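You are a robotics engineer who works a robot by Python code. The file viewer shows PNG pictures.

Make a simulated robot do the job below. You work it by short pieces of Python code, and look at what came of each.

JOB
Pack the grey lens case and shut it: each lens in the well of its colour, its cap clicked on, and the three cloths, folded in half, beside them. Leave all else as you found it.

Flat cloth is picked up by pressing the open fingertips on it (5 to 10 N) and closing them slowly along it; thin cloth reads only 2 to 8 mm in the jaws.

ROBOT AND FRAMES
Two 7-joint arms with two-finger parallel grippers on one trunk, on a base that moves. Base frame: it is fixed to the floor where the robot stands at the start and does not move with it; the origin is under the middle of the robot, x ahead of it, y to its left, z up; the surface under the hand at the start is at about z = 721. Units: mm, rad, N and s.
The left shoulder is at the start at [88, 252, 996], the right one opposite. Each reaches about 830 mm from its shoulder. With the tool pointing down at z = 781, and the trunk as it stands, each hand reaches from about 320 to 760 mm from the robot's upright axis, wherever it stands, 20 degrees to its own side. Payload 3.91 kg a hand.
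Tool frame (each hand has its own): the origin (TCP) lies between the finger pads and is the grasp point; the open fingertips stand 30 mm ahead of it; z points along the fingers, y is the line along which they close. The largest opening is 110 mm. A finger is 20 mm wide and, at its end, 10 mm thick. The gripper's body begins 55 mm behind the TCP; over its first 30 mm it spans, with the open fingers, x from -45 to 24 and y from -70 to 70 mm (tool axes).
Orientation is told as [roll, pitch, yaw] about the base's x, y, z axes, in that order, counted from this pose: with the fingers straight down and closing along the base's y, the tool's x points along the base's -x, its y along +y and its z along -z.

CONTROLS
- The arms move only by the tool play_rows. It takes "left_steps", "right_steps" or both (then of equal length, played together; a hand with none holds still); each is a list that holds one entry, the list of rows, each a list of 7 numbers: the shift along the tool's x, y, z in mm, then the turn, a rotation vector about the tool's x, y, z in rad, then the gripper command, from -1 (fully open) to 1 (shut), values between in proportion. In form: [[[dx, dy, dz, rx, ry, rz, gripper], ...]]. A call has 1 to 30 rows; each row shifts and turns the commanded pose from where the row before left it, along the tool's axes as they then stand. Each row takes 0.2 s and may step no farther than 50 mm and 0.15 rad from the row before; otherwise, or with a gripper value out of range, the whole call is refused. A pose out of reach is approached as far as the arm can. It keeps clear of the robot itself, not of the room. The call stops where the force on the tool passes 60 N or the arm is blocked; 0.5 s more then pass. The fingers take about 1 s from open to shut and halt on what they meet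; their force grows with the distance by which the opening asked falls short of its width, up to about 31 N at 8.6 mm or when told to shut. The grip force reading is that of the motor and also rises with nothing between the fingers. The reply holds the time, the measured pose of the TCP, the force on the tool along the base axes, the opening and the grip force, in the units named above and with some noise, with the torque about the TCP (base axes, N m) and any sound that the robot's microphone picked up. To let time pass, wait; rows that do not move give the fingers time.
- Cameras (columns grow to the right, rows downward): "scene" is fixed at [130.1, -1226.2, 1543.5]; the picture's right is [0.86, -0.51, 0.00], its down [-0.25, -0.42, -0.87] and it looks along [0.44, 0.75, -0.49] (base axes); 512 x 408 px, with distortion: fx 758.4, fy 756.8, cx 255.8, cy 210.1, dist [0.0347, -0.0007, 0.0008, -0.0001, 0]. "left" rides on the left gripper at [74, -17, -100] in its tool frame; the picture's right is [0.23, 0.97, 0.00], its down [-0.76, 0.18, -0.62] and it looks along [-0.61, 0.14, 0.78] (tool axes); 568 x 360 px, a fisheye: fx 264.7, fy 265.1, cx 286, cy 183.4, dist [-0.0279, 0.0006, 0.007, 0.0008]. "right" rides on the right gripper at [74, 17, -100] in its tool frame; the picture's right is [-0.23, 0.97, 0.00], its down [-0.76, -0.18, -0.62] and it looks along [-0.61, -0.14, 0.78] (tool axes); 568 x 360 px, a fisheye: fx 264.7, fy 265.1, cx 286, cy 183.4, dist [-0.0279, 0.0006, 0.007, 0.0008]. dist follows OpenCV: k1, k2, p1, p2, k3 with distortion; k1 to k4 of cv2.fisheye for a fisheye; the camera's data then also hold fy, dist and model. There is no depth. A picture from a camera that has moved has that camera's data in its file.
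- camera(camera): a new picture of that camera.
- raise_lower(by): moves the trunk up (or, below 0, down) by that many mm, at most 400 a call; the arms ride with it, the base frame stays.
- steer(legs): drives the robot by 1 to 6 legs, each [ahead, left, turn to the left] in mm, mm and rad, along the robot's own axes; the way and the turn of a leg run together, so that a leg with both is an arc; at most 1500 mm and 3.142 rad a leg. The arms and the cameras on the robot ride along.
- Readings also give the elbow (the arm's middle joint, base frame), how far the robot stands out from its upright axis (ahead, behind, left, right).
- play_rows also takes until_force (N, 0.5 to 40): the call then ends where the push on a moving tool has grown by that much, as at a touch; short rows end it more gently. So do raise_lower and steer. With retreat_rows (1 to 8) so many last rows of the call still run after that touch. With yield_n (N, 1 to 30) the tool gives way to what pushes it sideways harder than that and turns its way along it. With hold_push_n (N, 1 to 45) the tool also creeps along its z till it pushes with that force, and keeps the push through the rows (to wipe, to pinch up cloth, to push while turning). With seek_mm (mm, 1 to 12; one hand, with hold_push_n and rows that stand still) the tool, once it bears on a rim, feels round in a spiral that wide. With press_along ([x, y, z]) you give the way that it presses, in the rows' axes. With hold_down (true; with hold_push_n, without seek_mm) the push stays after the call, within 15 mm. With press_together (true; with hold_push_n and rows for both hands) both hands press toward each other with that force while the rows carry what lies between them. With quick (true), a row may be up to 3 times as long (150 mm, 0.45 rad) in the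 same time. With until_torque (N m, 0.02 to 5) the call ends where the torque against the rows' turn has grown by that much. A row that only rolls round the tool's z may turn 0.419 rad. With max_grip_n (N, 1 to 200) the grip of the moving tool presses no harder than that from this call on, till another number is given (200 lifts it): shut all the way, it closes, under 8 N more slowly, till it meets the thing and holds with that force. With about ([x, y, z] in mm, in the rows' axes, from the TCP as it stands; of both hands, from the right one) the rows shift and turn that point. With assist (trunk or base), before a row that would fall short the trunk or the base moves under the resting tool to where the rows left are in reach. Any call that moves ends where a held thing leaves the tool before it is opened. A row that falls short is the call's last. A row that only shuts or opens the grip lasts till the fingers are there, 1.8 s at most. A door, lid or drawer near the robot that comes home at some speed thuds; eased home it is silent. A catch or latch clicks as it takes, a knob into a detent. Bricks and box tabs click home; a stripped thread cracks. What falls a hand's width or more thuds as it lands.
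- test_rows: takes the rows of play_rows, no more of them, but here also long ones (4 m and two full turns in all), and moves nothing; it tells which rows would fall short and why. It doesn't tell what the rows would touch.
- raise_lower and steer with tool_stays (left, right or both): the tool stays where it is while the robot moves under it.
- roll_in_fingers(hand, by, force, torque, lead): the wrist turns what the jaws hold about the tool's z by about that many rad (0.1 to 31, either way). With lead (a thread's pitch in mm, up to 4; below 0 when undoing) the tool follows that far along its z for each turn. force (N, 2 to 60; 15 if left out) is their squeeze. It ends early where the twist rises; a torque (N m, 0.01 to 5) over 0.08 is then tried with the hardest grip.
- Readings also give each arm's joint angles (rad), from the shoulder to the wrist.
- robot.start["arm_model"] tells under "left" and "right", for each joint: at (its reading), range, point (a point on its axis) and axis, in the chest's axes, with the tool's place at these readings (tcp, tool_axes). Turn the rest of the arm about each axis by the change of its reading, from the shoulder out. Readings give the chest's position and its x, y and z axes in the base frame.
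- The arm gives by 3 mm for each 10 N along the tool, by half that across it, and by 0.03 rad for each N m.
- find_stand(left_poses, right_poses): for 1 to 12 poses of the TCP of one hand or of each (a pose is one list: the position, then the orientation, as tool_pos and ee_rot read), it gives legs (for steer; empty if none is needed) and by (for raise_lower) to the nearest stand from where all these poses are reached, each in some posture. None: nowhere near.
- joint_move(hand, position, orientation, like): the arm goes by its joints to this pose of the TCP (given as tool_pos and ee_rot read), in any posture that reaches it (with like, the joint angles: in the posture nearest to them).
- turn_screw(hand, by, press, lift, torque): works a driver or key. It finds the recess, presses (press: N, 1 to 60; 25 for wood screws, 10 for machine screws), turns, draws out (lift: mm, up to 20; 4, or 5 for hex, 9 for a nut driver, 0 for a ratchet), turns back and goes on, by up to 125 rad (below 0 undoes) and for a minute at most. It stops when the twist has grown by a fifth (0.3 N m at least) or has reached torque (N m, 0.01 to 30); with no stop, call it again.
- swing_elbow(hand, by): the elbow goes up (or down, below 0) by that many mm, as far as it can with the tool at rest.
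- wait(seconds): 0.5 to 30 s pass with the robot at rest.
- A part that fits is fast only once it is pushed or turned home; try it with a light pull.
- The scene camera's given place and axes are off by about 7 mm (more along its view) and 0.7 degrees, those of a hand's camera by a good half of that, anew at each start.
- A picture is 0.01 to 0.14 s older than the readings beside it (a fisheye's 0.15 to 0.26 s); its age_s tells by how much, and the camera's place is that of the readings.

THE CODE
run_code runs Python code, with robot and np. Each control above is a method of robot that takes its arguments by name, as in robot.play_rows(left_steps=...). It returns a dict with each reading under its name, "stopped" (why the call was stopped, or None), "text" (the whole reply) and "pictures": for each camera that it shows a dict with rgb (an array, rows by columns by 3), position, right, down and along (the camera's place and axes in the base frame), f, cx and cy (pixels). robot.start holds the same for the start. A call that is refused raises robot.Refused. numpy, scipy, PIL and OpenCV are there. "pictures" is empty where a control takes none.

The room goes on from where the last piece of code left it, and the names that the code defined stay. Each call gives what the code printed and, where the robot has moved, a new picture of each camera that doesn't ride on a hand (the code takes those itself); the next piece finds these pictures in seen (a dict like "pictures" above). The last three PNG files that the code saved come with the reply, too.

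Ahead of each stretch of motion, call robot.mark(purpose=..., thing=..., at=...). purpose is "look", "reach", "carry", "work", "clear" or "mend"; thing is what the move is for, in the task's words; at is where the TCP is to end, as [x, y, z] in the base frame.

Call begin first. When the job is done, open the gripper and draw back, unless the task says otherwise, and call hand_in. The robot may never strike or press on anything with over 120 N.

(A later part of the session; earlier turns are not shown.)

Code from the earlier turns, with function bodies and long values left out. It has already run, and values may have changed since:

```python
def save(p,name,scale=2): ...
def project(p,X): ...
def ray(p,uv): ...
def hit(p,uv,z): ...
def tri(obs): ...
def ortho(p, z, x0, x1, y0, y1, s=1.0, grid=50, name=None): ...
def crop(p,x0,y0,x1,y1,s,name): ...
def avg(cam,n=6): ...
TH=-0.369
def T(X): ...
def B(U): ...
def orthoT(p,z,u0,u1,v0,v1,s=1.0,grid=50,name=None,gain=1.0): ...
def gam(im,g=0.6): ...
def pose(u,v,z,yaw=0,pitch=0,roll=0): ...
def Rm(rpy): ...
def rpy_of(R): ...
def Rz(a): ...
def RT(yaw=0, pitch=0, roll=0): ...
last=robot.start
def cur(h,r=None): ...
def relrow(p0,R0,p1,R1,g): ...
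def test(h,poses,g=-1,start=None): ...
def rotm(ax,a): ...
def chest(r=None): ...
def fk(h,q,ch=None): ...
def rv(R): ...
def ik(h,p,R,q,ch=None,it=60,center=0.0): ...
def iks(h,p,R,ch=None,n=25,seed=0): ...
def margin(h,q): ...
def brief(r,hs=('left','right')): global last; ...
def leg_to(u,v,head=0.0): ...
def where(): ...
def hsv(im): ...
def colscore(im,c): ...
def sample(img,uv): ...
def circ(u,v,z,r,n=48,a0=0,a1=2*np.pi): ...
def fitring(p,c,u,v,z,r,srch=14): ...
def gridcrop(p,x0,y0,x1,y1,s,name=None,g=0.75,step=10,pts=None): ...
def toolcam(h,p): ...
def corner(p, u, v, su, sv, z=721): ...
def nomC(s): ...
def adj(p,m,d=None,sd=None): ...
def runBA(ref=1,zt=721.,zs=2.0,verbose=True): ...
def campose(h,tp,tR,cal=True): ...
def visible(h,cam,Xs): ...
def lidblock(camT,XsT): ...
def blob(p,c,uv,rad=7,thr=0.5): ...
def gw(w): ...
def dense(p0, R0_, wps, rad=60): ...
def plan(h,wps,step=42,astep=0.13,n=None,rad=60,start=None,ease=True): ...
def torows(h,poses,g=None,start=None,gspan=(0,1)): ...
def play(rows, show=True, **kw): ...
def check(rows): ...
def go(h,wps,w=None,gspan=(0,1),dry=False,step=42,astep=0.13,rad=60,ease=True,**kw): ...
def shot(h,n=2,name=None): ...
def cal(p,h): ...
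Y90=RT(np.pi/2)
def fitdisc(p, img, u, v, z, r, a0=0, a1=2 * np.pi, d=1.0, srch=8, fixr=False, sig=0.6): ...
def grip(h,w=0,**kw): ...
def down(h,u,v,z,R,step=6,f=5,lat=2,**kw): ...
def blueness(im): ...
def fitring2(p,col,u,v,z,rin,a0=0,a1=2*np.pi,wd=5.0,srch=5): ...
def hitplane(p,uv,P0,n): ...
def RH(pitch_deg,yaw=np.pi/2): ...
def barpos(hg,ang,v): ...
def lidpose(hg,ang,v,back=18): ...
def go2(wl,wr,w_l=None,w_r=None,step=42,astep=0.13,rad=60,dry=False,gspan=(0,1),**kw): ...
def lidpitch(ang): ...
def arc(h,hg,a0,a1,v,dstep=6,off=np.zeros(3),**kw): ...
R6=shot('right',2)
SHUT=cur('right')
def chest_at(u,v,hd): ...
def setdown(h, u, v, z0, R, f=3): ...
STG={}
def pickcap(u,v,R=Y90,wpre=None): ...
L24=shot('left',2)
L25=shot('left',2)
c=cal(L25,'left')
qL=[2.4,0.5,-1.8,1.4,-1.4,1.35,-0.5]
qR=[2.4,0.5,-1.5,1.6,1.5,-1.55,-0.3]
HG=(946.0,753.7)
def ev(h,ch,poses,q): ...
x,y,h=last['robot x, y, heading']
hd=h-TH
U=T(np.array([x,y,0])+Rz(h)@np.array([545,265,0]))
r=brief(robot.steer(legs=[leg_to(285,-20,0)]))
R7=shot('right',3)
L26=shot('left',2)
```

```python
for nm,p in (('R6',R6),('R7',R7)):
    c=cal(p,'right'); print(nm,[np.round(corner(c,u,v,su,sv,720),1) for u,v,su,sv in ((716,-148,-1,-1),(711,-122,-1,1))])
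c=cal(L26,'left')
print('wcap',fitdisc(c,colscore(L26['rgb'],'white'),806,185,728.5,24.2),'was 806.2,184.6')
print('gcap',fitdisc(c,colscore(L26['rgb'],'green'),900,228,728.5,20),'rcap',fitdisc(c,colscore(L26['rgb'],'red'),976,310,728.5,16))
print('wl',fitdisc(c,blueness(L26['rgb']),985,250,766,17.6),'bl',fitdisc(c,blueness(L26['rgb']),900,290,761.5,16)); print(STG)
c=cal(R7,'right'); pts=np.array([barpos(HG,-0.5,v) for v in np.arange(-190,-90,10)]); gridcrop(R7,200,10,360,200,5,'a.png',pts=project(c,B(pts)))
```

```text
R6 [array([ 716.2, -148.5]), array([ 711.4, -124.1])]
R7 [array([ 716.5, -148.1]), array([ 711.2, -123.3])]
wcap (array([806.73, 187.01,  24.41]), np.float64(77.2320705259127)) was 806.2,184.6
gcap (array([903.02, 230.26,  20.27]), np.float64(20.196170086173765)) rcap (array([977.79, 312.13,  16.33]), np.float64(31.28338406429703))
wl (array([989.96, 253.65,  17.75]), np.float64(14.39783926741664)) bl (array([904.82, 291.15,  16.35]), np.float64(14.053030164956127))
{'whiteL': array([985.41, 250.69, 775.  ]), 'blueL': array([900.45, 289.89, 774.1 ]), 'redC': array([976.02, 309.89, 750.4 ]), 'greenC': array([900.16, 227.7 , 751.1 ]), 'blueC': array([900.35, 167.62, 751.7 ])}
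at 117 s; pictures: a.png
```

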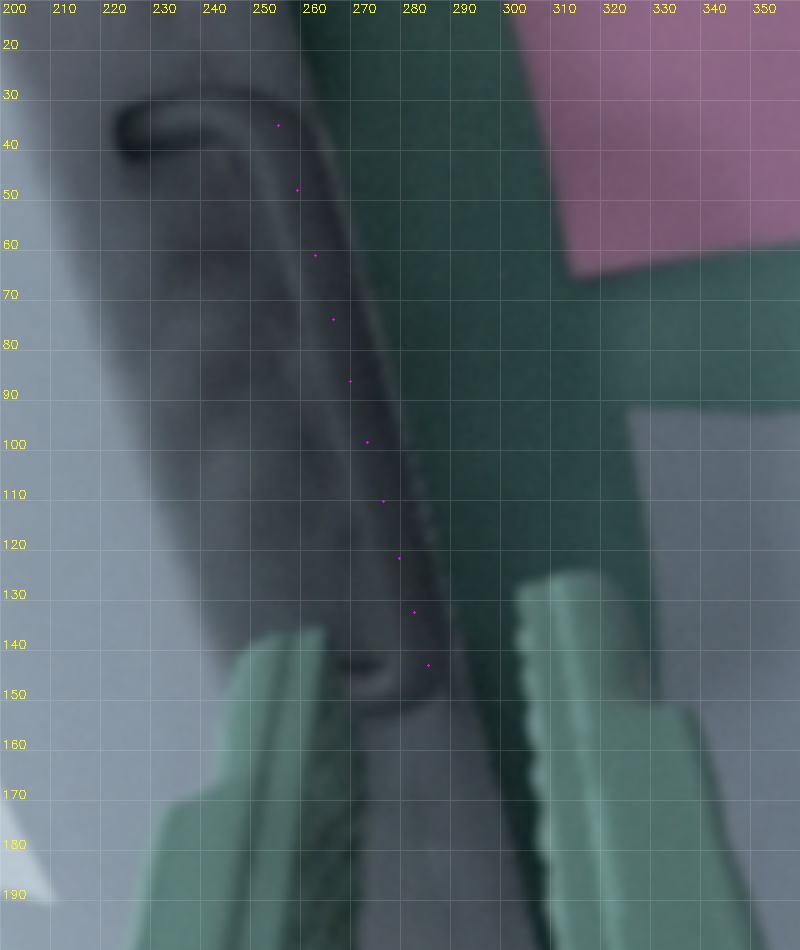

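```python
U=T(SHUT[0]); R=SHUT[1]
robot.mark(purpose='reach',thing='handle of the lens case',at=list(SHUT[0]))
r=go('right',[(U-45*T(R[:,2]),R),(U-20*T(R[:,2]),R)],step=20,rad=15)
r=go('right',[(U,R)],step=8,until_force=6); assert not r['stopped']
r=grip('right',0,max_grip_n=15); assert 8<last['right_width']<11.5
robot.mark(purpose='work',thing='lid of the lens case',at=list(B(lidpose(HG,101,-147)[0])))
off=T(cur('right')[0])-lidpose(HG,-0.5,-147)[0]; print(off)
r=arc('right',HG,-0.5,6,-147,dstep=2.5,off=off,until_force=14)
assert not r['stopped']
r=arc('right',HG,6,96,-147,dstep=6)
```

```text
t 118.9 stopped: None
right T [ 714.5 -147.1  804.7] rpy [-0.48  0.    1.57] F [ 0.4  0.1 -0.1] w 19.7 gf 0.0 q [ 2.29  0.67 -1.73  2.42  1.07 -1.55  0.22]
  | right joints allow a turn about the tool's z of: [3.142, -3.491]
t 120.2 stopped: None
right T [ 723.6 -147.4  787.8] rpy [-0.48  0.    1.57] F [-0.3  0.5 -0.2] w 19.7 gf 0.1 q [ 2.25  0.67 -1.76  2.39  1.01 -1.52  0.2 ]
  | right joints allow a turn about the tool's z of: [3.142, -3.491]
t 121.0 stopped: None
right T [ 723.6 -147.4  787.7] rpy [-0.48  0.01  1.58] F [-0.3  0.3 -0.1] w 9.7 gf 13.2 q [ 2.25  0.66 -1.76  2.39  1.01 -1.52  0.19]
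  | right joints allow a turn about the tool's z of: [3.142, -3.491]
[ 0.92 -0.44 -0.16]
t 122.4 stopped: None
right T [ 727.  -147.4  811.6] rpy [-0.45  0.01  1.58] F [ 1.9 -2.6 -3.3] w 9.7 gf 13.4 q [ 2.3   0.67 -1.72  2.37  1.11 -1.52  0.16]
  | right joints allow a turn about the tool's z of: [3.142, -3.316]
radius 215.2 ang 5.9 Fradial -2.5 Ftan(open+) -2.9
t 126.2 stopped: None
right T [ 983.1 -145.6  984.1] rpy [-0.28 -0.    1.57] F [0.7 1.8 0.2] w 9.7 gf 15.5 q [ 2.49  0.25 -1.54  0.96  1.56 -1.6  -0.86]
  | right joints allow a turn about the tool's z of: [3.84, -2.094]
radius 217.2 ang 95.9 Fradial 0.3 Ftan(open+) 0.7
at 126 s; pictures: scene
```

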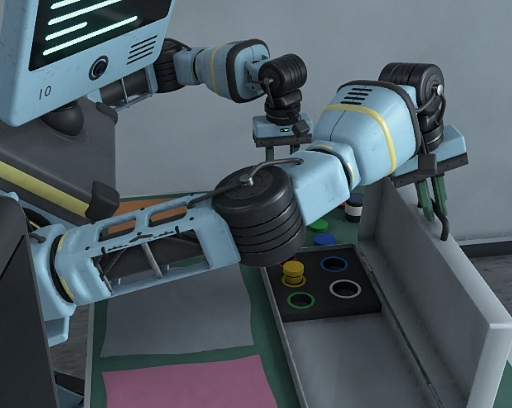

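```python
r=arc('right',HG,96,100.3,-147,dstep=1.5)
p,R=cur('right'); U=T(p); OPEN=(p,R)
robot.mark(purpose='clear',thing='handle of the lens case',at=list(B([640,-330,900])))
grip('right',28)
robot.mark(purpose='carry',thing='green lens',at=list(B([807.7,-43.2,777])))
go('right',[(U-45*T(R[:,2]),R)],step=25,ease=False)
go2([([815,150,860],Y90),([807.7,-43.2,850],Y90),([807.7,-43.2,806],Y90)],[([800,-330,1020],RH(8)),([640,-340,900],Y90)],None,70,rad=40)
L27=shot('left',3); c=cal(L27,'left'); tz=T(cur('left')[0])
print('lens',fitdisc(c,blueness(L27['rgb']),tz[0],tz[1],tz[2]-11.3,13.7,srch=3),tz)
print('well',fitring2(c,'green',808,-43,740.5,18.8,-3.5,0.35),fitring2(c,'white',893,-22,740.5,23))
orthoT(c,740.5,750,940,-110,70,5,10,'a.png',1.5)
```

```text
t 127.1 stopped: None
right T [ 998.2 -145.7  980.7] rpy [-0.28  0.01  1.57] F [0.3 3.  1.5] w 9.7 gf 15.6 q [ 2.48  0.2  -1.54  0.83  1.55 -1.6  -0.93]
  | right joints allow a turn about the tool's z of: [3.84, -1.92]
radius 217.3 ang 100.0 Fradial 1.5 Ftan(open+) -0.1
t 127.8 stopped: None
right T [ 998.3 -146.1  979.9] rpy [-0.28  0.01  1.57] F [-0.5 -0.2  0.1] w 27.8 gf 0.0 q [ 2.48  0.2  -1.54  0.83  1.55 -1.59 -0.93]
  | right joints allow a turn about the tool's z of: [3.84, -1.92]
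t 128.7 stopped: None
right T [ 985.8 -146.1 1023.9] rpy [-0.28  0.01  1.57] F [-0.1  0.2  0.1] w 27.8 gf 0.0 q [ 2.54  0.18 -1.51  0.81  1.56 -1.67 -0.94]
  | right joints allow a turn about the tool's z of: [3.84, -1.92]
t 131.7 stopped: None
left T [806.3 -43.4 806.5] rpy [-0.    0.    1.57] F [ 0.1  0.  -1.1] w 34.6 gf 31.5 q [ 2.19  0.13 -1.55  1.48 -1.59  1.59 -0.23]
right T [ 641.5 -340.9  898.1] rpy [-0.01  0.    1.57] F [ 0.  -0.1  0. ] w 69.9 gf 0.0 q [ 2.47  1.36 -1.49  2.39  1.86 -1.76 -0.51]
  | left joints allow a turn about the tool's z of: [2.618, -3.142]
  | right joints allow a turn about the tool's z of: [3.491, -2.443]
lens (array([806.57, -43.27,  13.96]), np.float64(27.169697387330103)) [806.33 -43.39 806.5 ]
well (array([810.29, -41.7 ,  18.95]), np.float64(30.77957254814777)) (array([895.45, -21.33,  22.94]), np.float64(92.73748102450755))
at 132 s; pictures: scene, a.png
```

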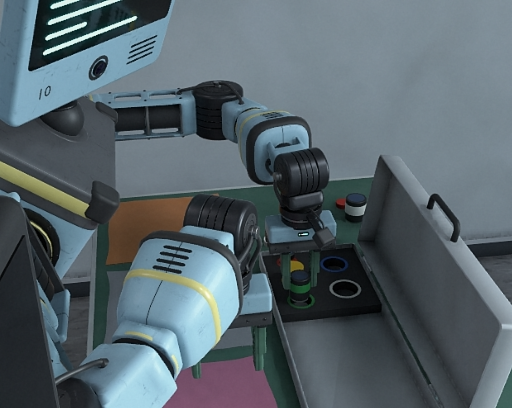

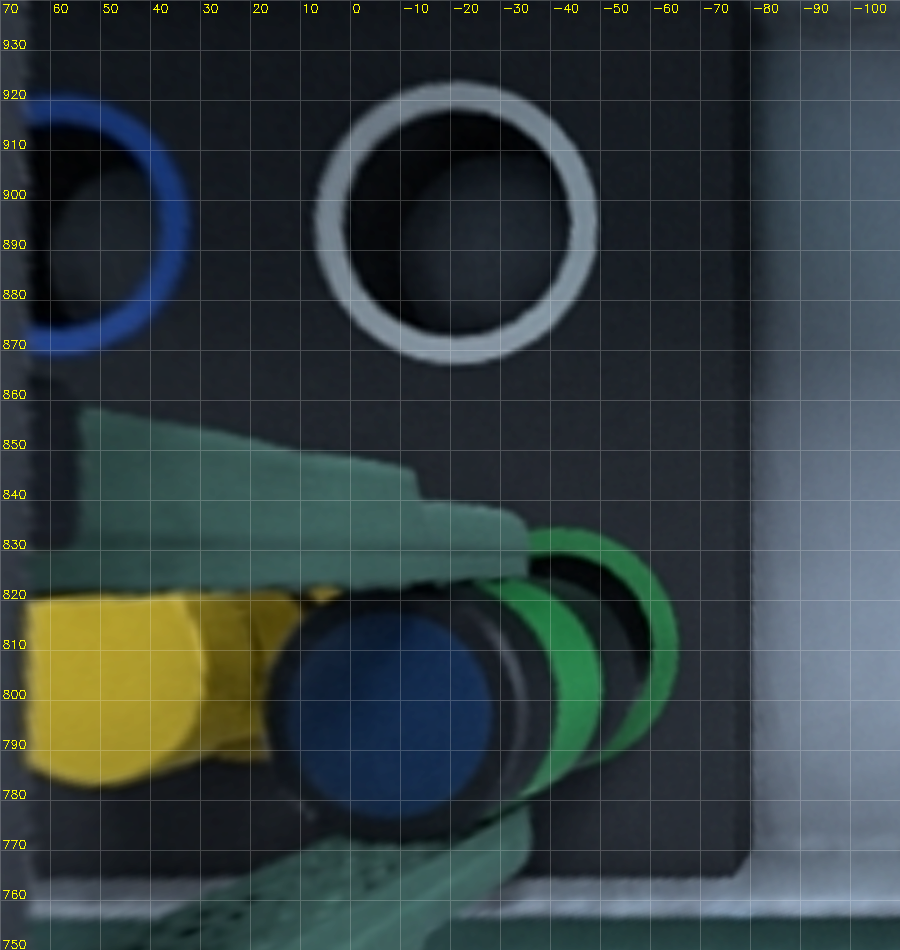

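```python
r=down('left',809.9,-42.2,769,Y90,step=4.7,f=5)
L28=shot('left',2); gridcrop(L28,200,60,380,240,5,'a.png')
```

```text
t 133.8 stopped: stopped in row 8 (left hand): the force on the tool changed by as much as was asked; the commanded pose now lies on the row's line, as far along as the tool got
left T [810.5 -42.2 778.7] rpy [ 0.01 -0.    1.57] F [-0.5  0.5  0.6] w 34.6 gf 31.3 q [ 2.15  0.13 -1.57  1.45 -1.62  1.56 -0.25]
  | left joints allow a turn about the tool's z of: [2.618, -3.316]
  | stopped in row 8 (left hand): the force on the tool changed by as much as was asked; the commanded pose now lies on the row's line, as far along as the tool got
at 134 s; pictures: scene, a.png
```

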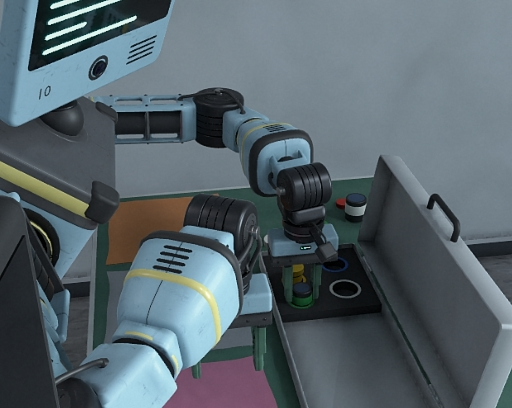

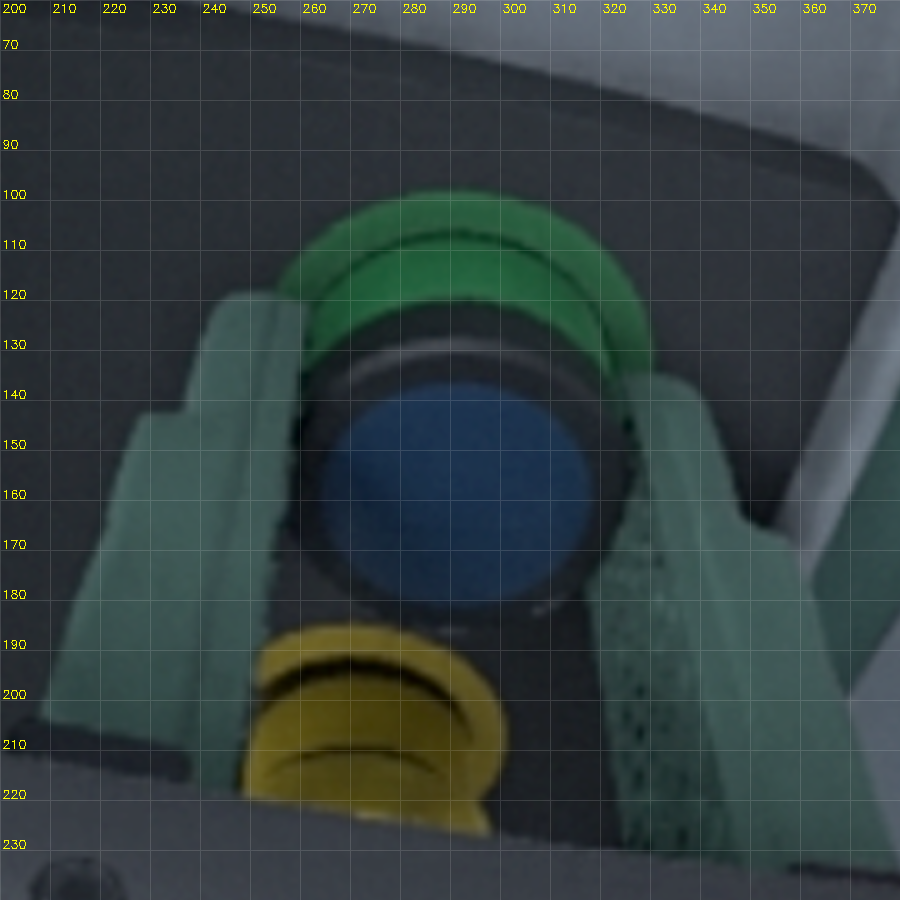

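```python
LT={'green':np.array([810.7,-42.1,767.5]),'red':np.array([808.6,77.5,765.0])}
robot.mark(purpose='clear',thing='green lens',at=list(B([810.5,-42,840])))
grip('left',52)
robot.mark(purpose='reach',thing='white lens',at=list(B([988.5,253.3,774])))
go('left',[([810.5,-42,838],Y90),([865,225,838],Y90),([988.5,253.3,830],Y90),([988.5,253.3,774],Y90)],w=64,rad=28)
L29=shot('left',2); c=cal(L29,'left')
for z in (764,767): print(z,fitdisc(c,blueness(L29['rgb']),988.5,253.3,z,17.6,srch=5))
gridcrop(L29,200,80,380,240,4,'a.png')
```

```text
t 134.3 stopped: None
left T [810.5 -42.2 778.7] rpy [ 0.01 -0.    1.57] F [-0.1  0.1 -0.2] w 52.4 gf 0.0 q [ 2.15  0.13 -1.57  1.45 -1.62  1.56 -0.25]
  | left joints allow a turn about the tool's z of: [2.618, -3.316]
t 137.3 stopped: None
left T [989.  252.7 774. ] rpy [0.   0.   1.56] F [ 0.   0.  -0.4] w 64.5 gf 0.2 q [ 2.13  0.39 -1.52  0.76 -1.63  1.54 -1.22]
  | left joints allow a turn about the tool's z of: [1.745, -4.189]
764 (array([988.55, 251.94,  17.7 ]), np.float64(26.211547521467004))
767 (array([989.09, 250.  ,  17.21]), np.float64(26.718182579922022))
at 137 s; pictures: scene, a.png
```

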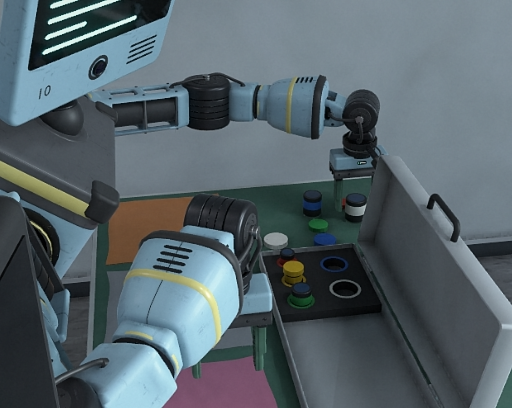

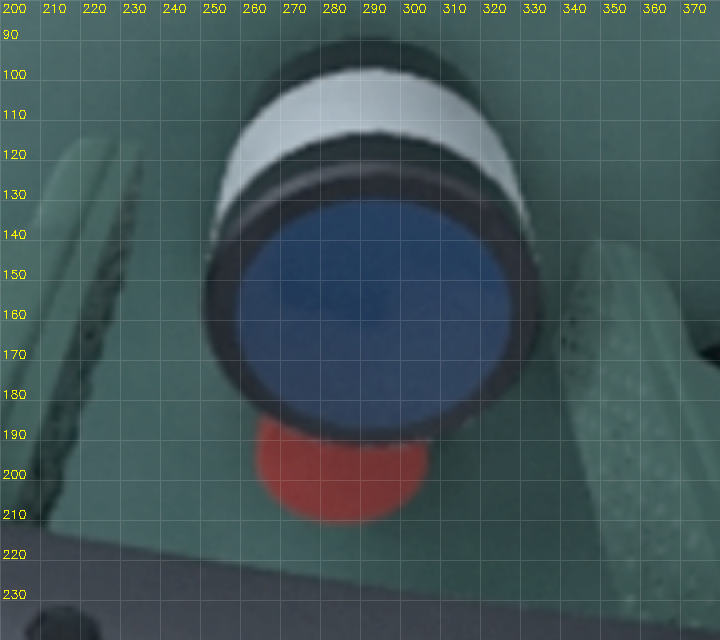

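```python
def held_lens(p,rg_,z0):
    # find the depth at which the glass has its known radius
    c=cal(p,'left'); tz=T(p['tcp'][0]); a=[fitdisc(c,blueness(p['rgb']),tz[0],tz[1],tz[2]+z0+d,rg_,srch=3)[0] for d in (-2,2)]
    f=(rg_-a[0][2])/(a[1][2]-a[0][2]); return np.r_[(a[0]+(a[1]-a[0])*f)[:2]-tz[:2],z0-2+4*f]
grip('left')
robot.mark(purpose='carry',thing='white lens',at=list(B([895,-20.3,780])))
go('left',[([988,252.7,848],Y90),([868,205,850],Y90),([872,40,850],Y90),([895,-20.3,845],Y90),([895,-20.3,809],Y90)],rad=30,step=38)
L30=shot('left',3); c=cal(L30,'left'); tz=T(cur('left')[0])
print('lens off',held_lens(L30,17.6,-9.4),tz)
print('well',fitring2(c,'white',895,-21.3,740.5,23,-3.3,0.2))
orthoT(c,740.5,830,960,-90,70,6,10,'a.png',1.5)
```

```text
t 138.3 stopped: None
left T [989.5 252.9 774.1] rpy [0.   0.   1.56] F [-0.4 -0.1 -0.3] w 42.7 gf 30.8 q [ 2.13  0.39 -1.52  0.75 -1.63  1.54 -1.22]
  | left joints allow a turn about the tool's z of: [1.745, -4.189]
t 141.3 stopped: None
left T [896.2 -20.8 808.9] rpy [0.   0.   1.57] F [ 0.1  0.  -1.8] w 42.7 gf 30.8 q [ 2.18  0.06 -1.52  1.07 -1.61  1.61 -0.56]
  | left joints allow a turn about the tool's z of: [2.443, -3.491]
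lens off [ 0.01 -0.86 -6.88] [896.25 -20.84 808.9 ]
well (array([895.05, -22.78,  22.63]), np.float64(74.11610042187547))
at 141 s; pictures: scene, a.png
```

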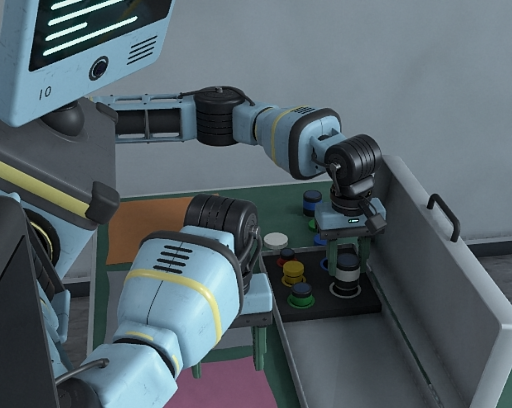

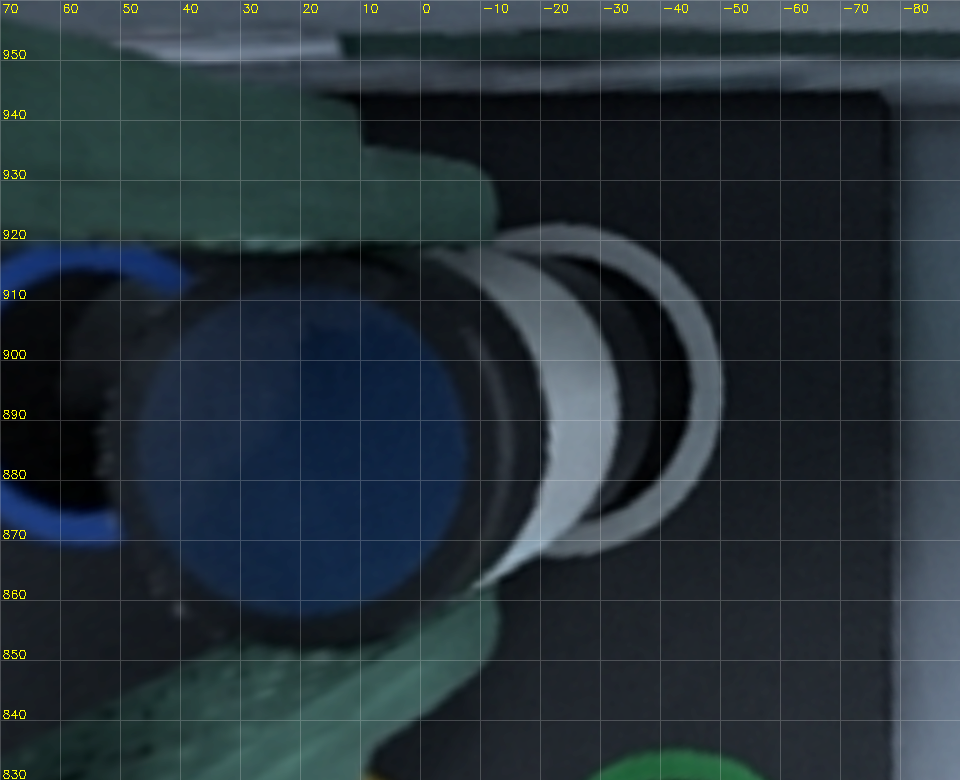

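```python
r=down('left',895.0,-21.3,772,Y90,step=4.7,f=5)
L31=shot('left',2); gridcrop(L31,200,60,380,240,5,'a.png'); print(held_lens(L31,17.6,-8))
```

```text
t 143.5 stopped: stopped in row 8 (left hand): the force on the tool changed by as much as was asked; the commanded pose now lies on the row's line, as far along as the tool got
left T [895.2 -20.7 780. ] rpy [0.   0.   1.57] F [ 0.  -0.3 -0.1] w 42.7 gf 31.0 q [ 2.14  0.06 -1.54  1.07 -1.64  1.56 -0.56]
  | left joints allow a turn about the tool's z of: [2.443, -3.491]
  | stopped in row 8 (left hand): the force on the tool changed by as much as was asked; the commanded pose now lies on the row's line, as far along as the tool got
[ 0.06 -0.44 -7.03]
at 144 s; pictures: scene, a.png
```

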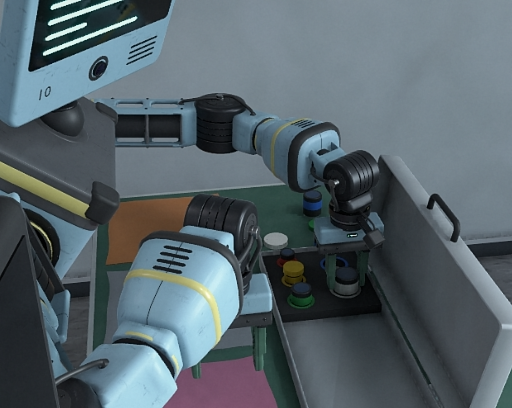

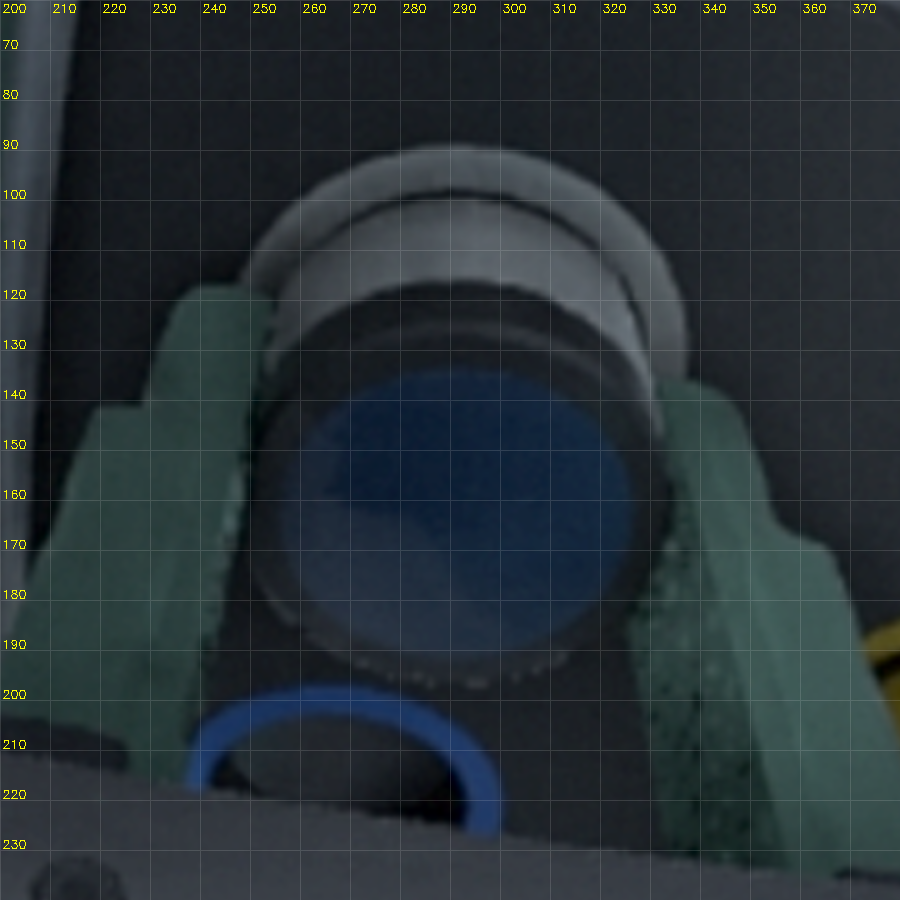

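```python
LT['white']=np.array([895.2,-21.3,772.5])
robot.mark(purpose='clear',thing='white lens',at=list(B([895,-21,835])))
grip('left',58)
robot.mark(purpose='reach',thing='blue lens',at=list(B([903.3,291.5,773])))
go('left',[([895,-21,836],Y90),([868,70,840],Y90),([872,200,836],Y90),([903.3,291.5,828],Y90),([903.3,291.5,773],Y90)],w=60,rad=28)
L32=shot('left',2); o=held_lens(L32,16.1,-12); print(o)
assert np.abs(o[:2]).max()<4
grip('left')
robot.mark(purpose='carry',thing='blue lens',at=list(B([895,58,779])))
go('left',[([903,291.5,845],Y90),([870,200,848],Y90),([870,100,848],Y90),([895,58-o[1],842],Y90),([895,58-o[1],808],Y90)],rad=28,step=38)
L33=shot('left',3); c=cal(L33,'left'); tz=T(cur('left')[0])
print('lens off',held_lens(L33,16.1,-12),tz)
print('well',fitring2(c,'blue',895,58,740.5,20.8,-3.3,0.2))
orthoT(c,740.5,830,960,-10,150,6,10,'a.png',1.5)
```

```text
t 144.1 stopped: None
left T [895.2 -20.7 780. ] rpy [0.   0.   1.57] F [ 0.2 -0.  -0.4] w 57.8 gf 0.0 q [ 2.14  0.06 -1.54  1.07 -1.64  1.56 -0.56]
  | left joints allow a turn about the tool's z of: [2.443, -3.491]
t 146.9 stopped: None
left T [903.4 291.1 773.3] rpy [-0.   -0.01  1.57] F [ 0.1  0.  -0.3] w 60.8 gf 0.0 q [ 2.11  0.76 -1.51  1.37 -1.64  1.56 -0.96]
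  | left joints allow a turn about the tool's z of: [1.92, -4.014]
[  0.17  -0.02 -11.87]
t 147.7 stopped: None
left T [903.4 290.9 773.4] rpy [-0.   -0.01  1.57] F [-0.3  0.2 -0.1] w 38.9 gf 30.8 q [ 2.11  0.76 -1.51  1.37 -1.64  1.56 -0.96]
  | left joints allow a turn about the tool's z of: [1.92, -4.014]
t 150.1 stopped: None
left T [894.2  57.5 809. ] rpy [0.   0.   1.57] F [ 0.  -0.1 -1.3] w 38.9 gf 30.7 q [ 2.18  0.28 -1.51  1.28 -1.61  1.61 -0.58]
  | left joints allow a turn about the tool's z of: [2.269, -3.491]
lens off [ -0.38  -0.02 -10.92] [894.25  57.51 809.  ]
well (array([894.24,  57.12,  20.78]), np.float64(33.45891749491706))
at 150 s; pictures: scene, a.png
```

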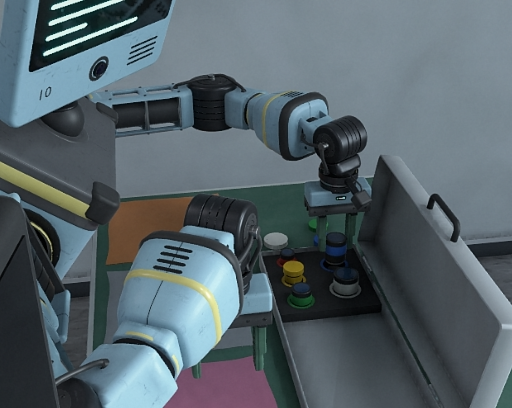

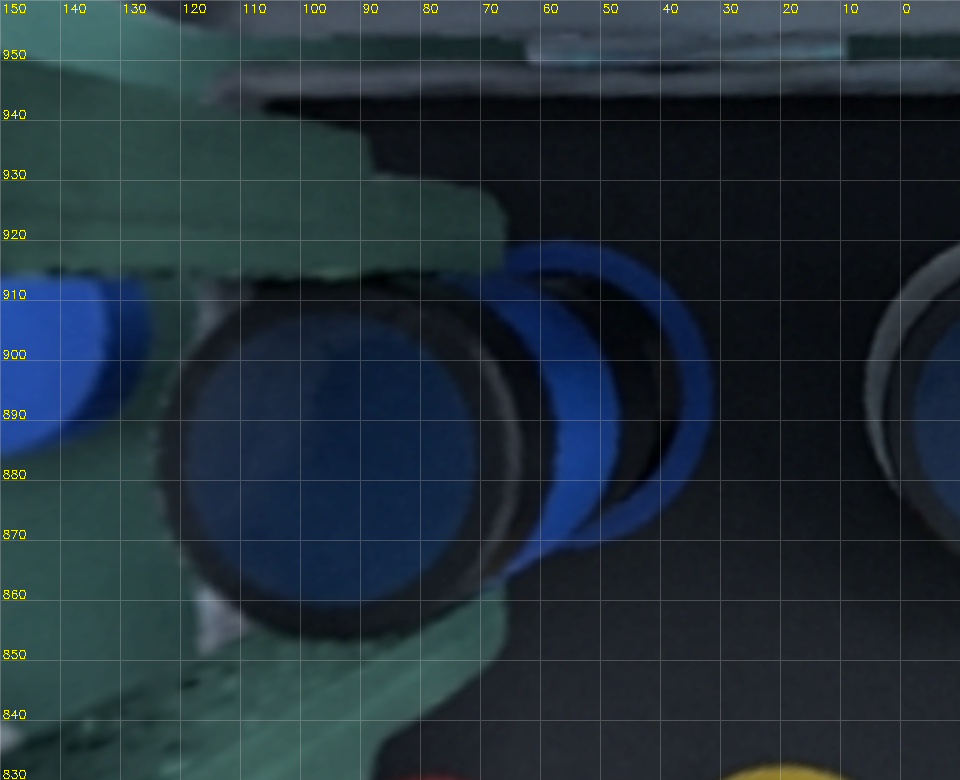

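```python
r=down('left',894.5,57.3,771,Y90,step=4.7,f=5)
L34=shot('left',2); gridcrop(L34,200,60,380,240,5,'a.png'); o=held_lens(L34,16.1,-11); print(o); LT['blue']=T(cur('left')[0])+o; print(LT)
```

```text
t 152.2 stopped: stopped in row 8 (left hand): the force on the tool changed by as much as was asked; the commanded pose now lies on the row's line, as far along as the tool got
left T [894.9  60.1 785.6] rpy [ 0.   -0.01  1.57] F [ 0.5  2.6 -0.9] w 38.9 gf 31.3 q [ 2.14  0.28 -1.53  1.27 -1.64  1.58 -0.58]
  | left joints allow a turn about the tool's z of: [2.269, -3.491]
  | stopped in row 8 (left hand): the force on the tool changed by as much as was asked; the commanded pose now lies on the row's line, as far along as the tool got
[ -0.34  -0.02 -10.88]
{'green': array([810.7, -42.1, 767.5]), 'red': array([808.6,  77.5, 765. ]), 'white': array([895.2, -21.3, 772.5]), 'blue': array([894.51,  60.08, 774.72])}
at 152 s; pictures: scene, a.png
```

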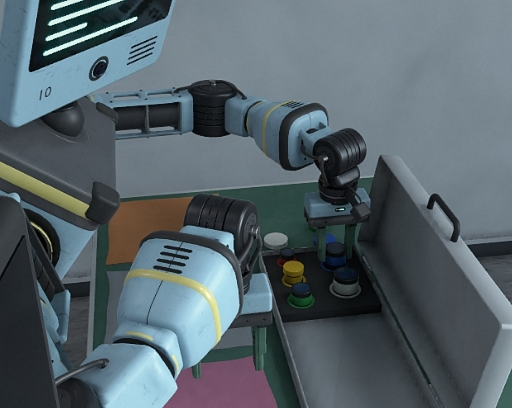

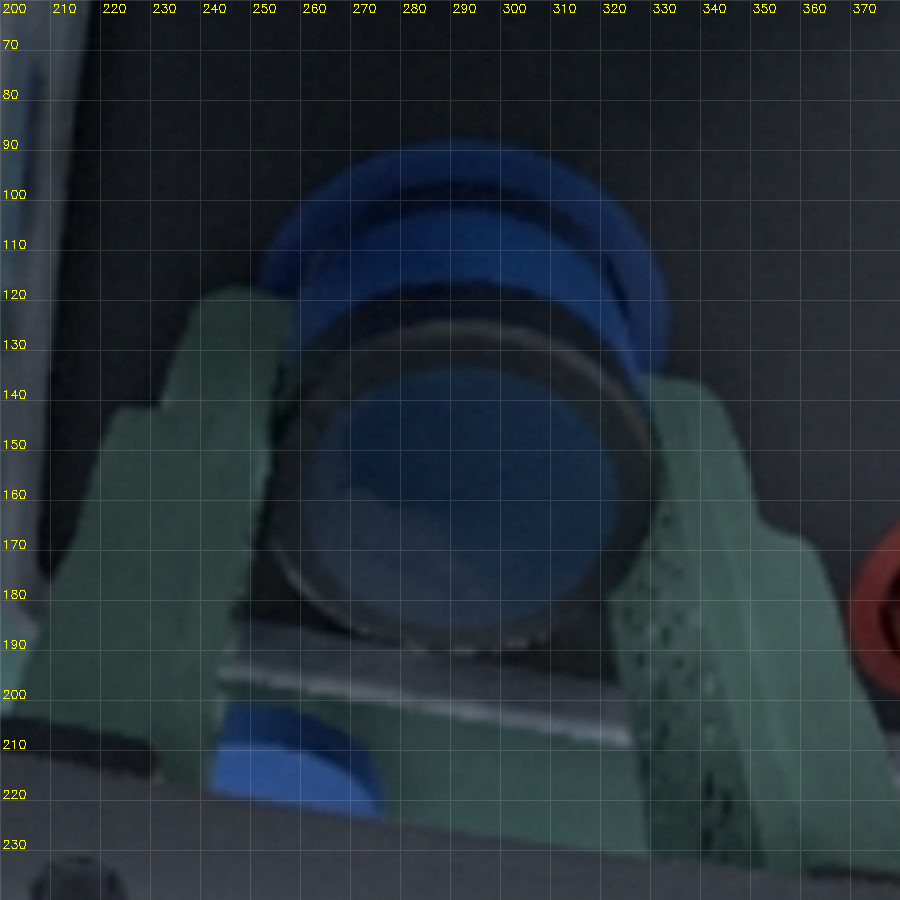

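```python
L35=shot('left',3); c=cal(L35,'left')
print('well',fitring2(c,'blue',895,58,740.5,20.8,-2.9,-0.25), T(cur('left')[0]), last['left_moment'])
for nm,p in (('L33',L33),('L35',L35)): print(nm,T(p['position']),T(p['tcp'][0]))
gridcrop(L35,0,0,568,360,2,'a.png',g=0.6,step=0); gridcrop(seen['scene'],290,160,400,310,7,'b.png',step=0)
```

```text
well (array([894.28,  58.52,  21.09]), np.float64(25.014911852628764)) [894.86  60.1  785.6 ] [0.08, -0.07, 0.0]
L33 [911.46 -15.28 908.3 ] [894.25  57.51 809.  ]
L35 [912.24 -13.69 884.2 ] [894.86  60.1  785.6 ]
at 152 s; pictures: a.png, b.png
```

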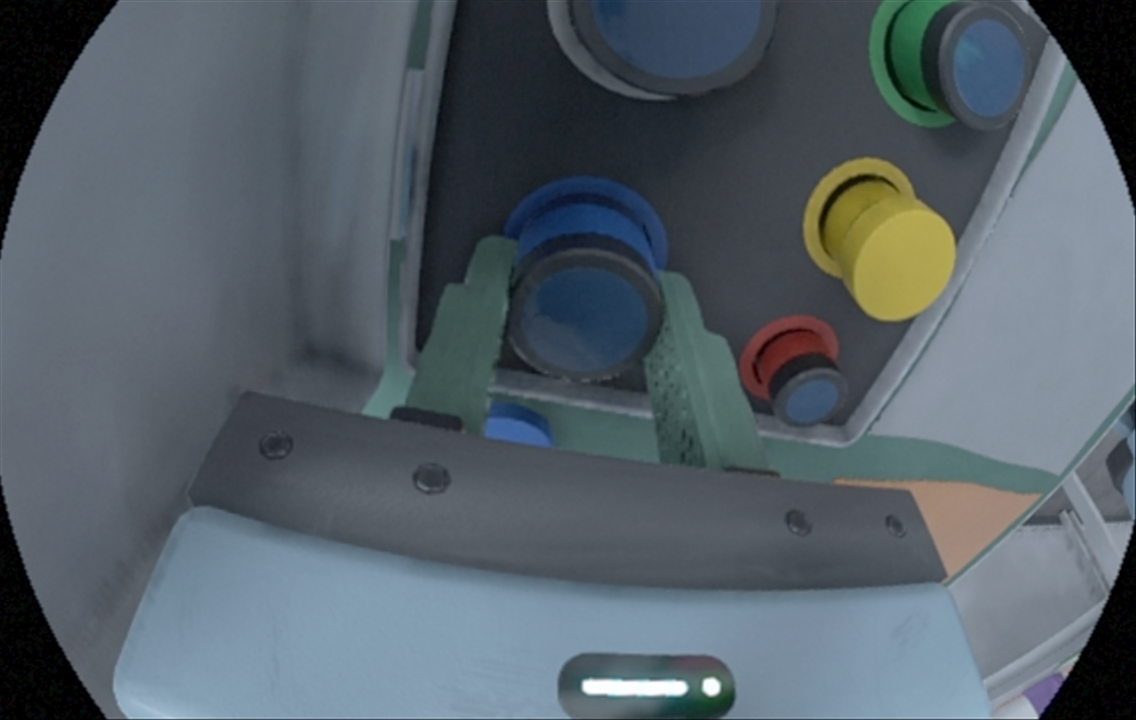

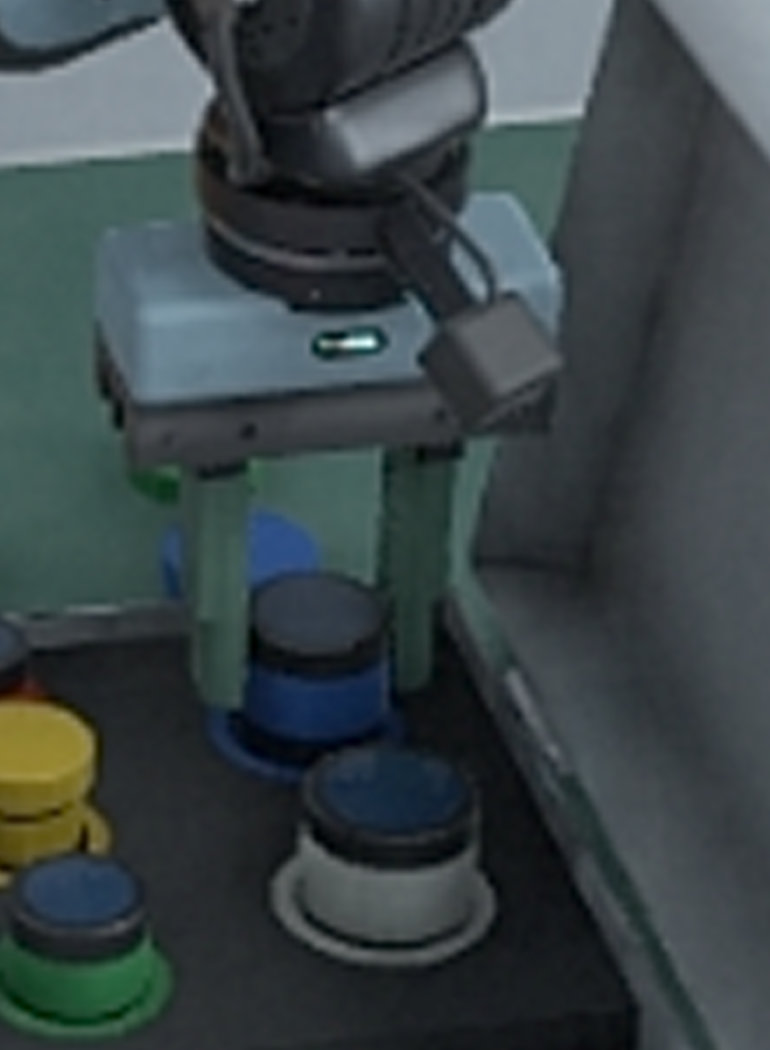

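```python
r=play({'left':[[0,0,0,0,0,0,1]]*6},hold_push_n=5,yield_n=1.5)
L36=shot('left',2); gridcrop(L36,200,60,380,240,4,'a.png'); o=held_lens(L36,16.1,-11); print(o); LT['blue']=T(cur('left')[0])+o; print(LT)
gridcrop(r['pictures']['scene'] if 'scene' in r['pictures'] else avg('scene',1),290,200,400,310,6,'b.png',step=0)
```

```text
t 153.7 stopped: None
left T [895.1  60.3 778.3] rpy [0.   0.   1.56] F [-0.5  0.9  5.4] w 38.9 gf 30.5 q [ 2.13  0.29 -1.53  1.27 -1.64  1.57 -0.59]
  | left joints allow a turn about the tool's z of: [2.269, -3.491]
[ -0.4    0.12 -10.92]
{'green': array([810.7, -42.1, 767.5]), 'red': array([808.6,  77.5, 765. ]), 'white': array([895.2, -21.3, 772.5]), 'blue': array([894.7 ,  60.43, 767.38])}
at 154 s; pictures: scene, a.png, b.png
```

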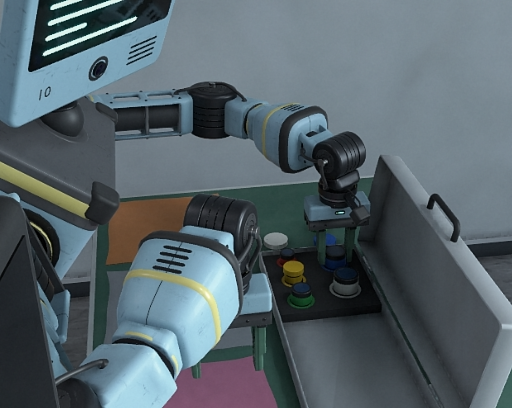

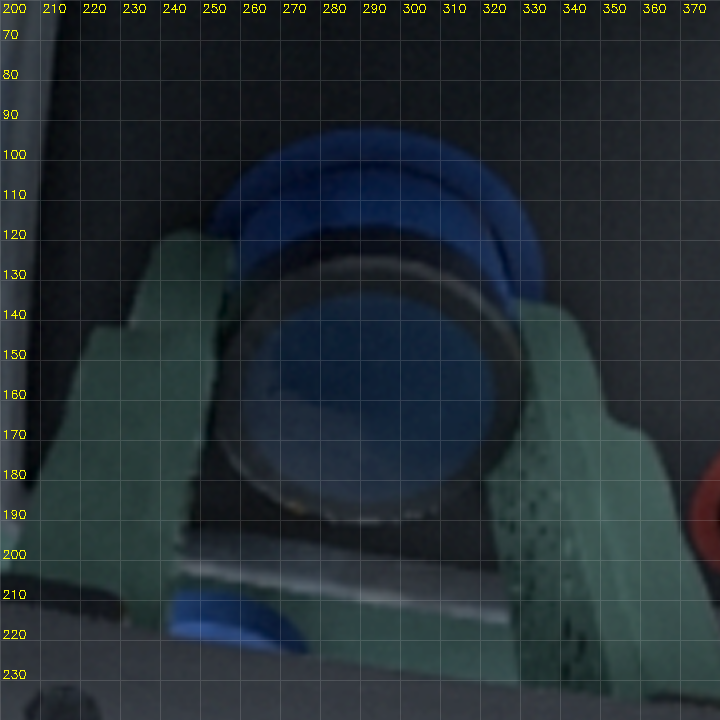

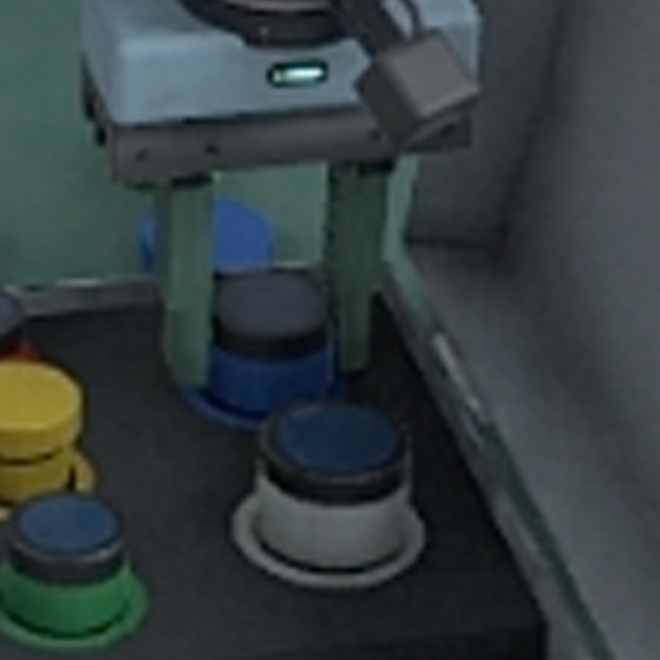

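```python
LT['blue']=np.array([894.7,60.0,768.0])
RG_={'red':9.7,'yellow':11.3,'green':13.8,'blue':16.1,'white':17.6}; RC={'red':16.1,'green':20.0,'blue':22.15,'white':24.2}
def find_cap(col,u,v):
    p=shot('left',2); x,s=fitdisc(cal(p,'left'),colscore(p['rgb'],col),u,v,728.8,RC[col],a0=-0.4,a1=3.5,srch=6); print('cap',x,round(s)); assert abs(x[2]-RC[col])<1.0
    return x,p
def hover_look(col):
    p=shot('left',3); c=cal(p,'left'); tz=T(cur('left')[0]); lt=LT[col]
    xc,s=fitdisc(c,colscore(p['rgb'],col),tz[0],tz[1],tz[2]-21.3,RC[col],a0=0.55,a1=2.6,srch=3,fixr=True)
    xl,s2=fitdisc(c,blueness(p['rgb']),lt[0],lt[1],lt[2],RG_[col],a0=-2.35,a1=-0.8,srch=4,fixr=True)
    print('tcp',tz,'cap',xc[:2],round(s),'lens',xl[:2],round(s2),'LT',lt)
    pts=np.vstack([project(c,circ(xc[0],xc[1],tz[2]-21.3,RC[col],40)),project(c,circ(xl[0],xl[1],lt[2],RG_[col],30))])
    gridcrop(p,220,55,360,195,7,'a.png',g=0.6,step=0,pts=pts)
    return tz[:2]+xl[:2]-xc[:2]
robot.mark(purpose='clear',thing='blue lens',at=list(B([895,60,825])))
play({'left':[[0,0,-2,0,0,0,gw(58)]]})
robot.mark(purpose='reach',thing='blue cap',at=list(B([902.5,169.5,750])))
go('left',[([894,60,826],Y90),([872,110,826],Y90),([902.5,169.5,815],Y90),([902.5,169.5,764],Y90)],w=66,rad=22,step=32)
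x,p=find_cap('blue',902.5,169.5)
r=pickcap(x[0]-0.3,x[1],wpre=52); assert 41<last['left_width']<47
robot.mark(purpose='carry',thing='blue cap',at=list(B([894.7,60,795])))
go('left',[([900,170,826],Y90),([874,120,830],Y90),([894.7,60,830],Y90)],rad=25,step=32)
aim=hover_look('blue'); print(aim)
```

```text
t 154.4 stopped: None
left T [894.9  60.1 777.4] rpy [-0.    0.    1.56] F [ 0.  -0.1 -0.3] w 58.1 gf 0.1 q [ 2.13  0.29 -1.53  1.28 -1.64  1.57 -0.59]
  | left joints allow a turn about the tool's z of: [2.269, -3.491]
t 156.5 stopped: None
left T [901.7 169.6 764. ] rpy [0.   0.   1.57] F [ 0.2 -0.2 -0.1] w 67.0 gf 0.0 q [ 2.09  0.53 -1.51  1.37 -1.66  1.56 -0.73]
  | left joints allow a turn about the tool's z of: [2.269, -3.665]
cap [903.78 168.1   22.16] 33
t 158.1 stopped: stopped in row 5 (left hand): the force on the tool changed by as much as was asked; the commanded pose now lies on the row's line, as far along as the tool got
left T [903.9 168.4 749.6] rpy [0.   0.   1.57] F [-0.1 -0.1  0.2] w 67.0 gf 0.2 q [ 2.07  0.52 -1.52  1.35 -1.68  1.53 -0.74]
  | left joints allow a turn about the tool's z of: [2.269, -3.665]
  | stopped in row 5 (left hand): the force on the tool changed by as much as was asked; the commanded pose now lies on the row's line, as far along as the tool got
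t 159.3 stopped: None
left T [903.7 168.4 750.2] rpy [0.   0.   1.57] F [ 0.  -0.1 -0.3] w 44.0 gf 30.4 q [ 2.07  0.52 -1.52  1.35 -1.67  1.53 -0.75]
  | left joints allow a turn about the tool's z of: [2.269, -3.665]
t 161.2 stopped: None
left T [894.8  59.5 829.8] rpy [0.   0.   1.57] F [ 0.1  0.  -0.3] w 44.0 gf 31.0 q [ 2.19  0.28 -1.46  1.27 -1.61  1.67 -0.58]
  | left joints allow a turn about the tool's z of: [2.269, -3.491]
tcp [894.76  59.53 829.8 ] cap [894.78  60.8 ] 29 lens [895.61  58.83] 25 LT [894.7  60.  768. ]
[895.59  57.57]
at 161 s; pictures: scene, a.png
```

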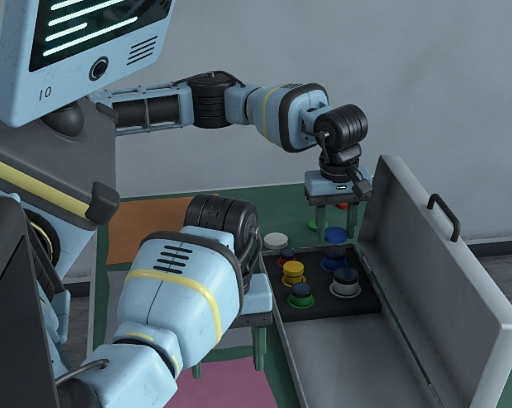

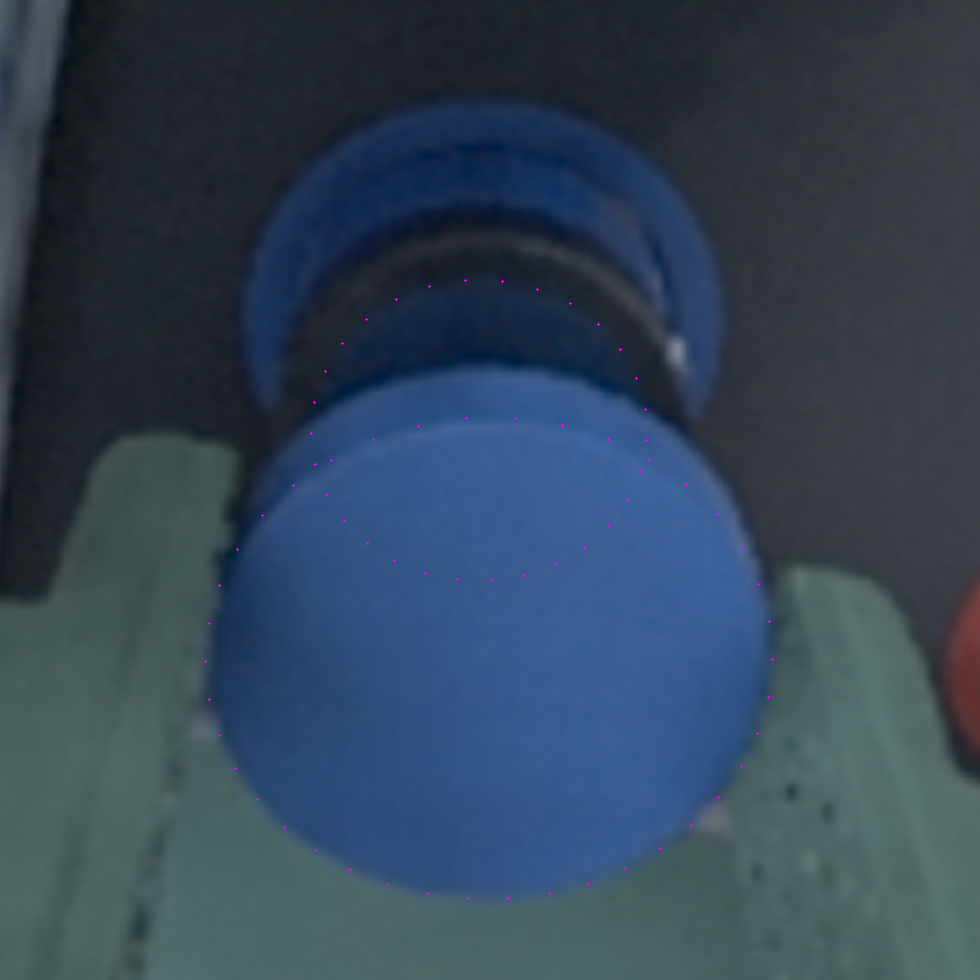

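```python
robot.mark(purpose='work',thing='blue cap',at=list(B([895,58.5,791])))
r=down('left',895.0,58.5,788,Y90,step=5,f=5)
print('below rim by',LT['blue'][2]+30.6-T(cur('left')[0])[2])
```

```text
t 163.3 stopped: stopped in row 8 (left hand): the force on the tool changed by as much as was asked; the commanded pose now lies on the row's line, as far along as the tool got
left T [894.3  58.3 802.5] rpy [-0.01  0.    1.57] F [-0.  -0.2 -0.3] w 44.0 gf 31.0 q [ 2.15  0.28 -1.48  1.28 -1.65  1.62 -0.58]
  | left joints allow a turn about the tool's z of: [2.269, -3.491]
  | stopped in row 8 (left hand): the force on the tool changed by as much as was asked; the commanded pose now lies on the row's line, as far along as the tool got
below rim by -3.8999999999999773
at 163 s; pictures: scene
```

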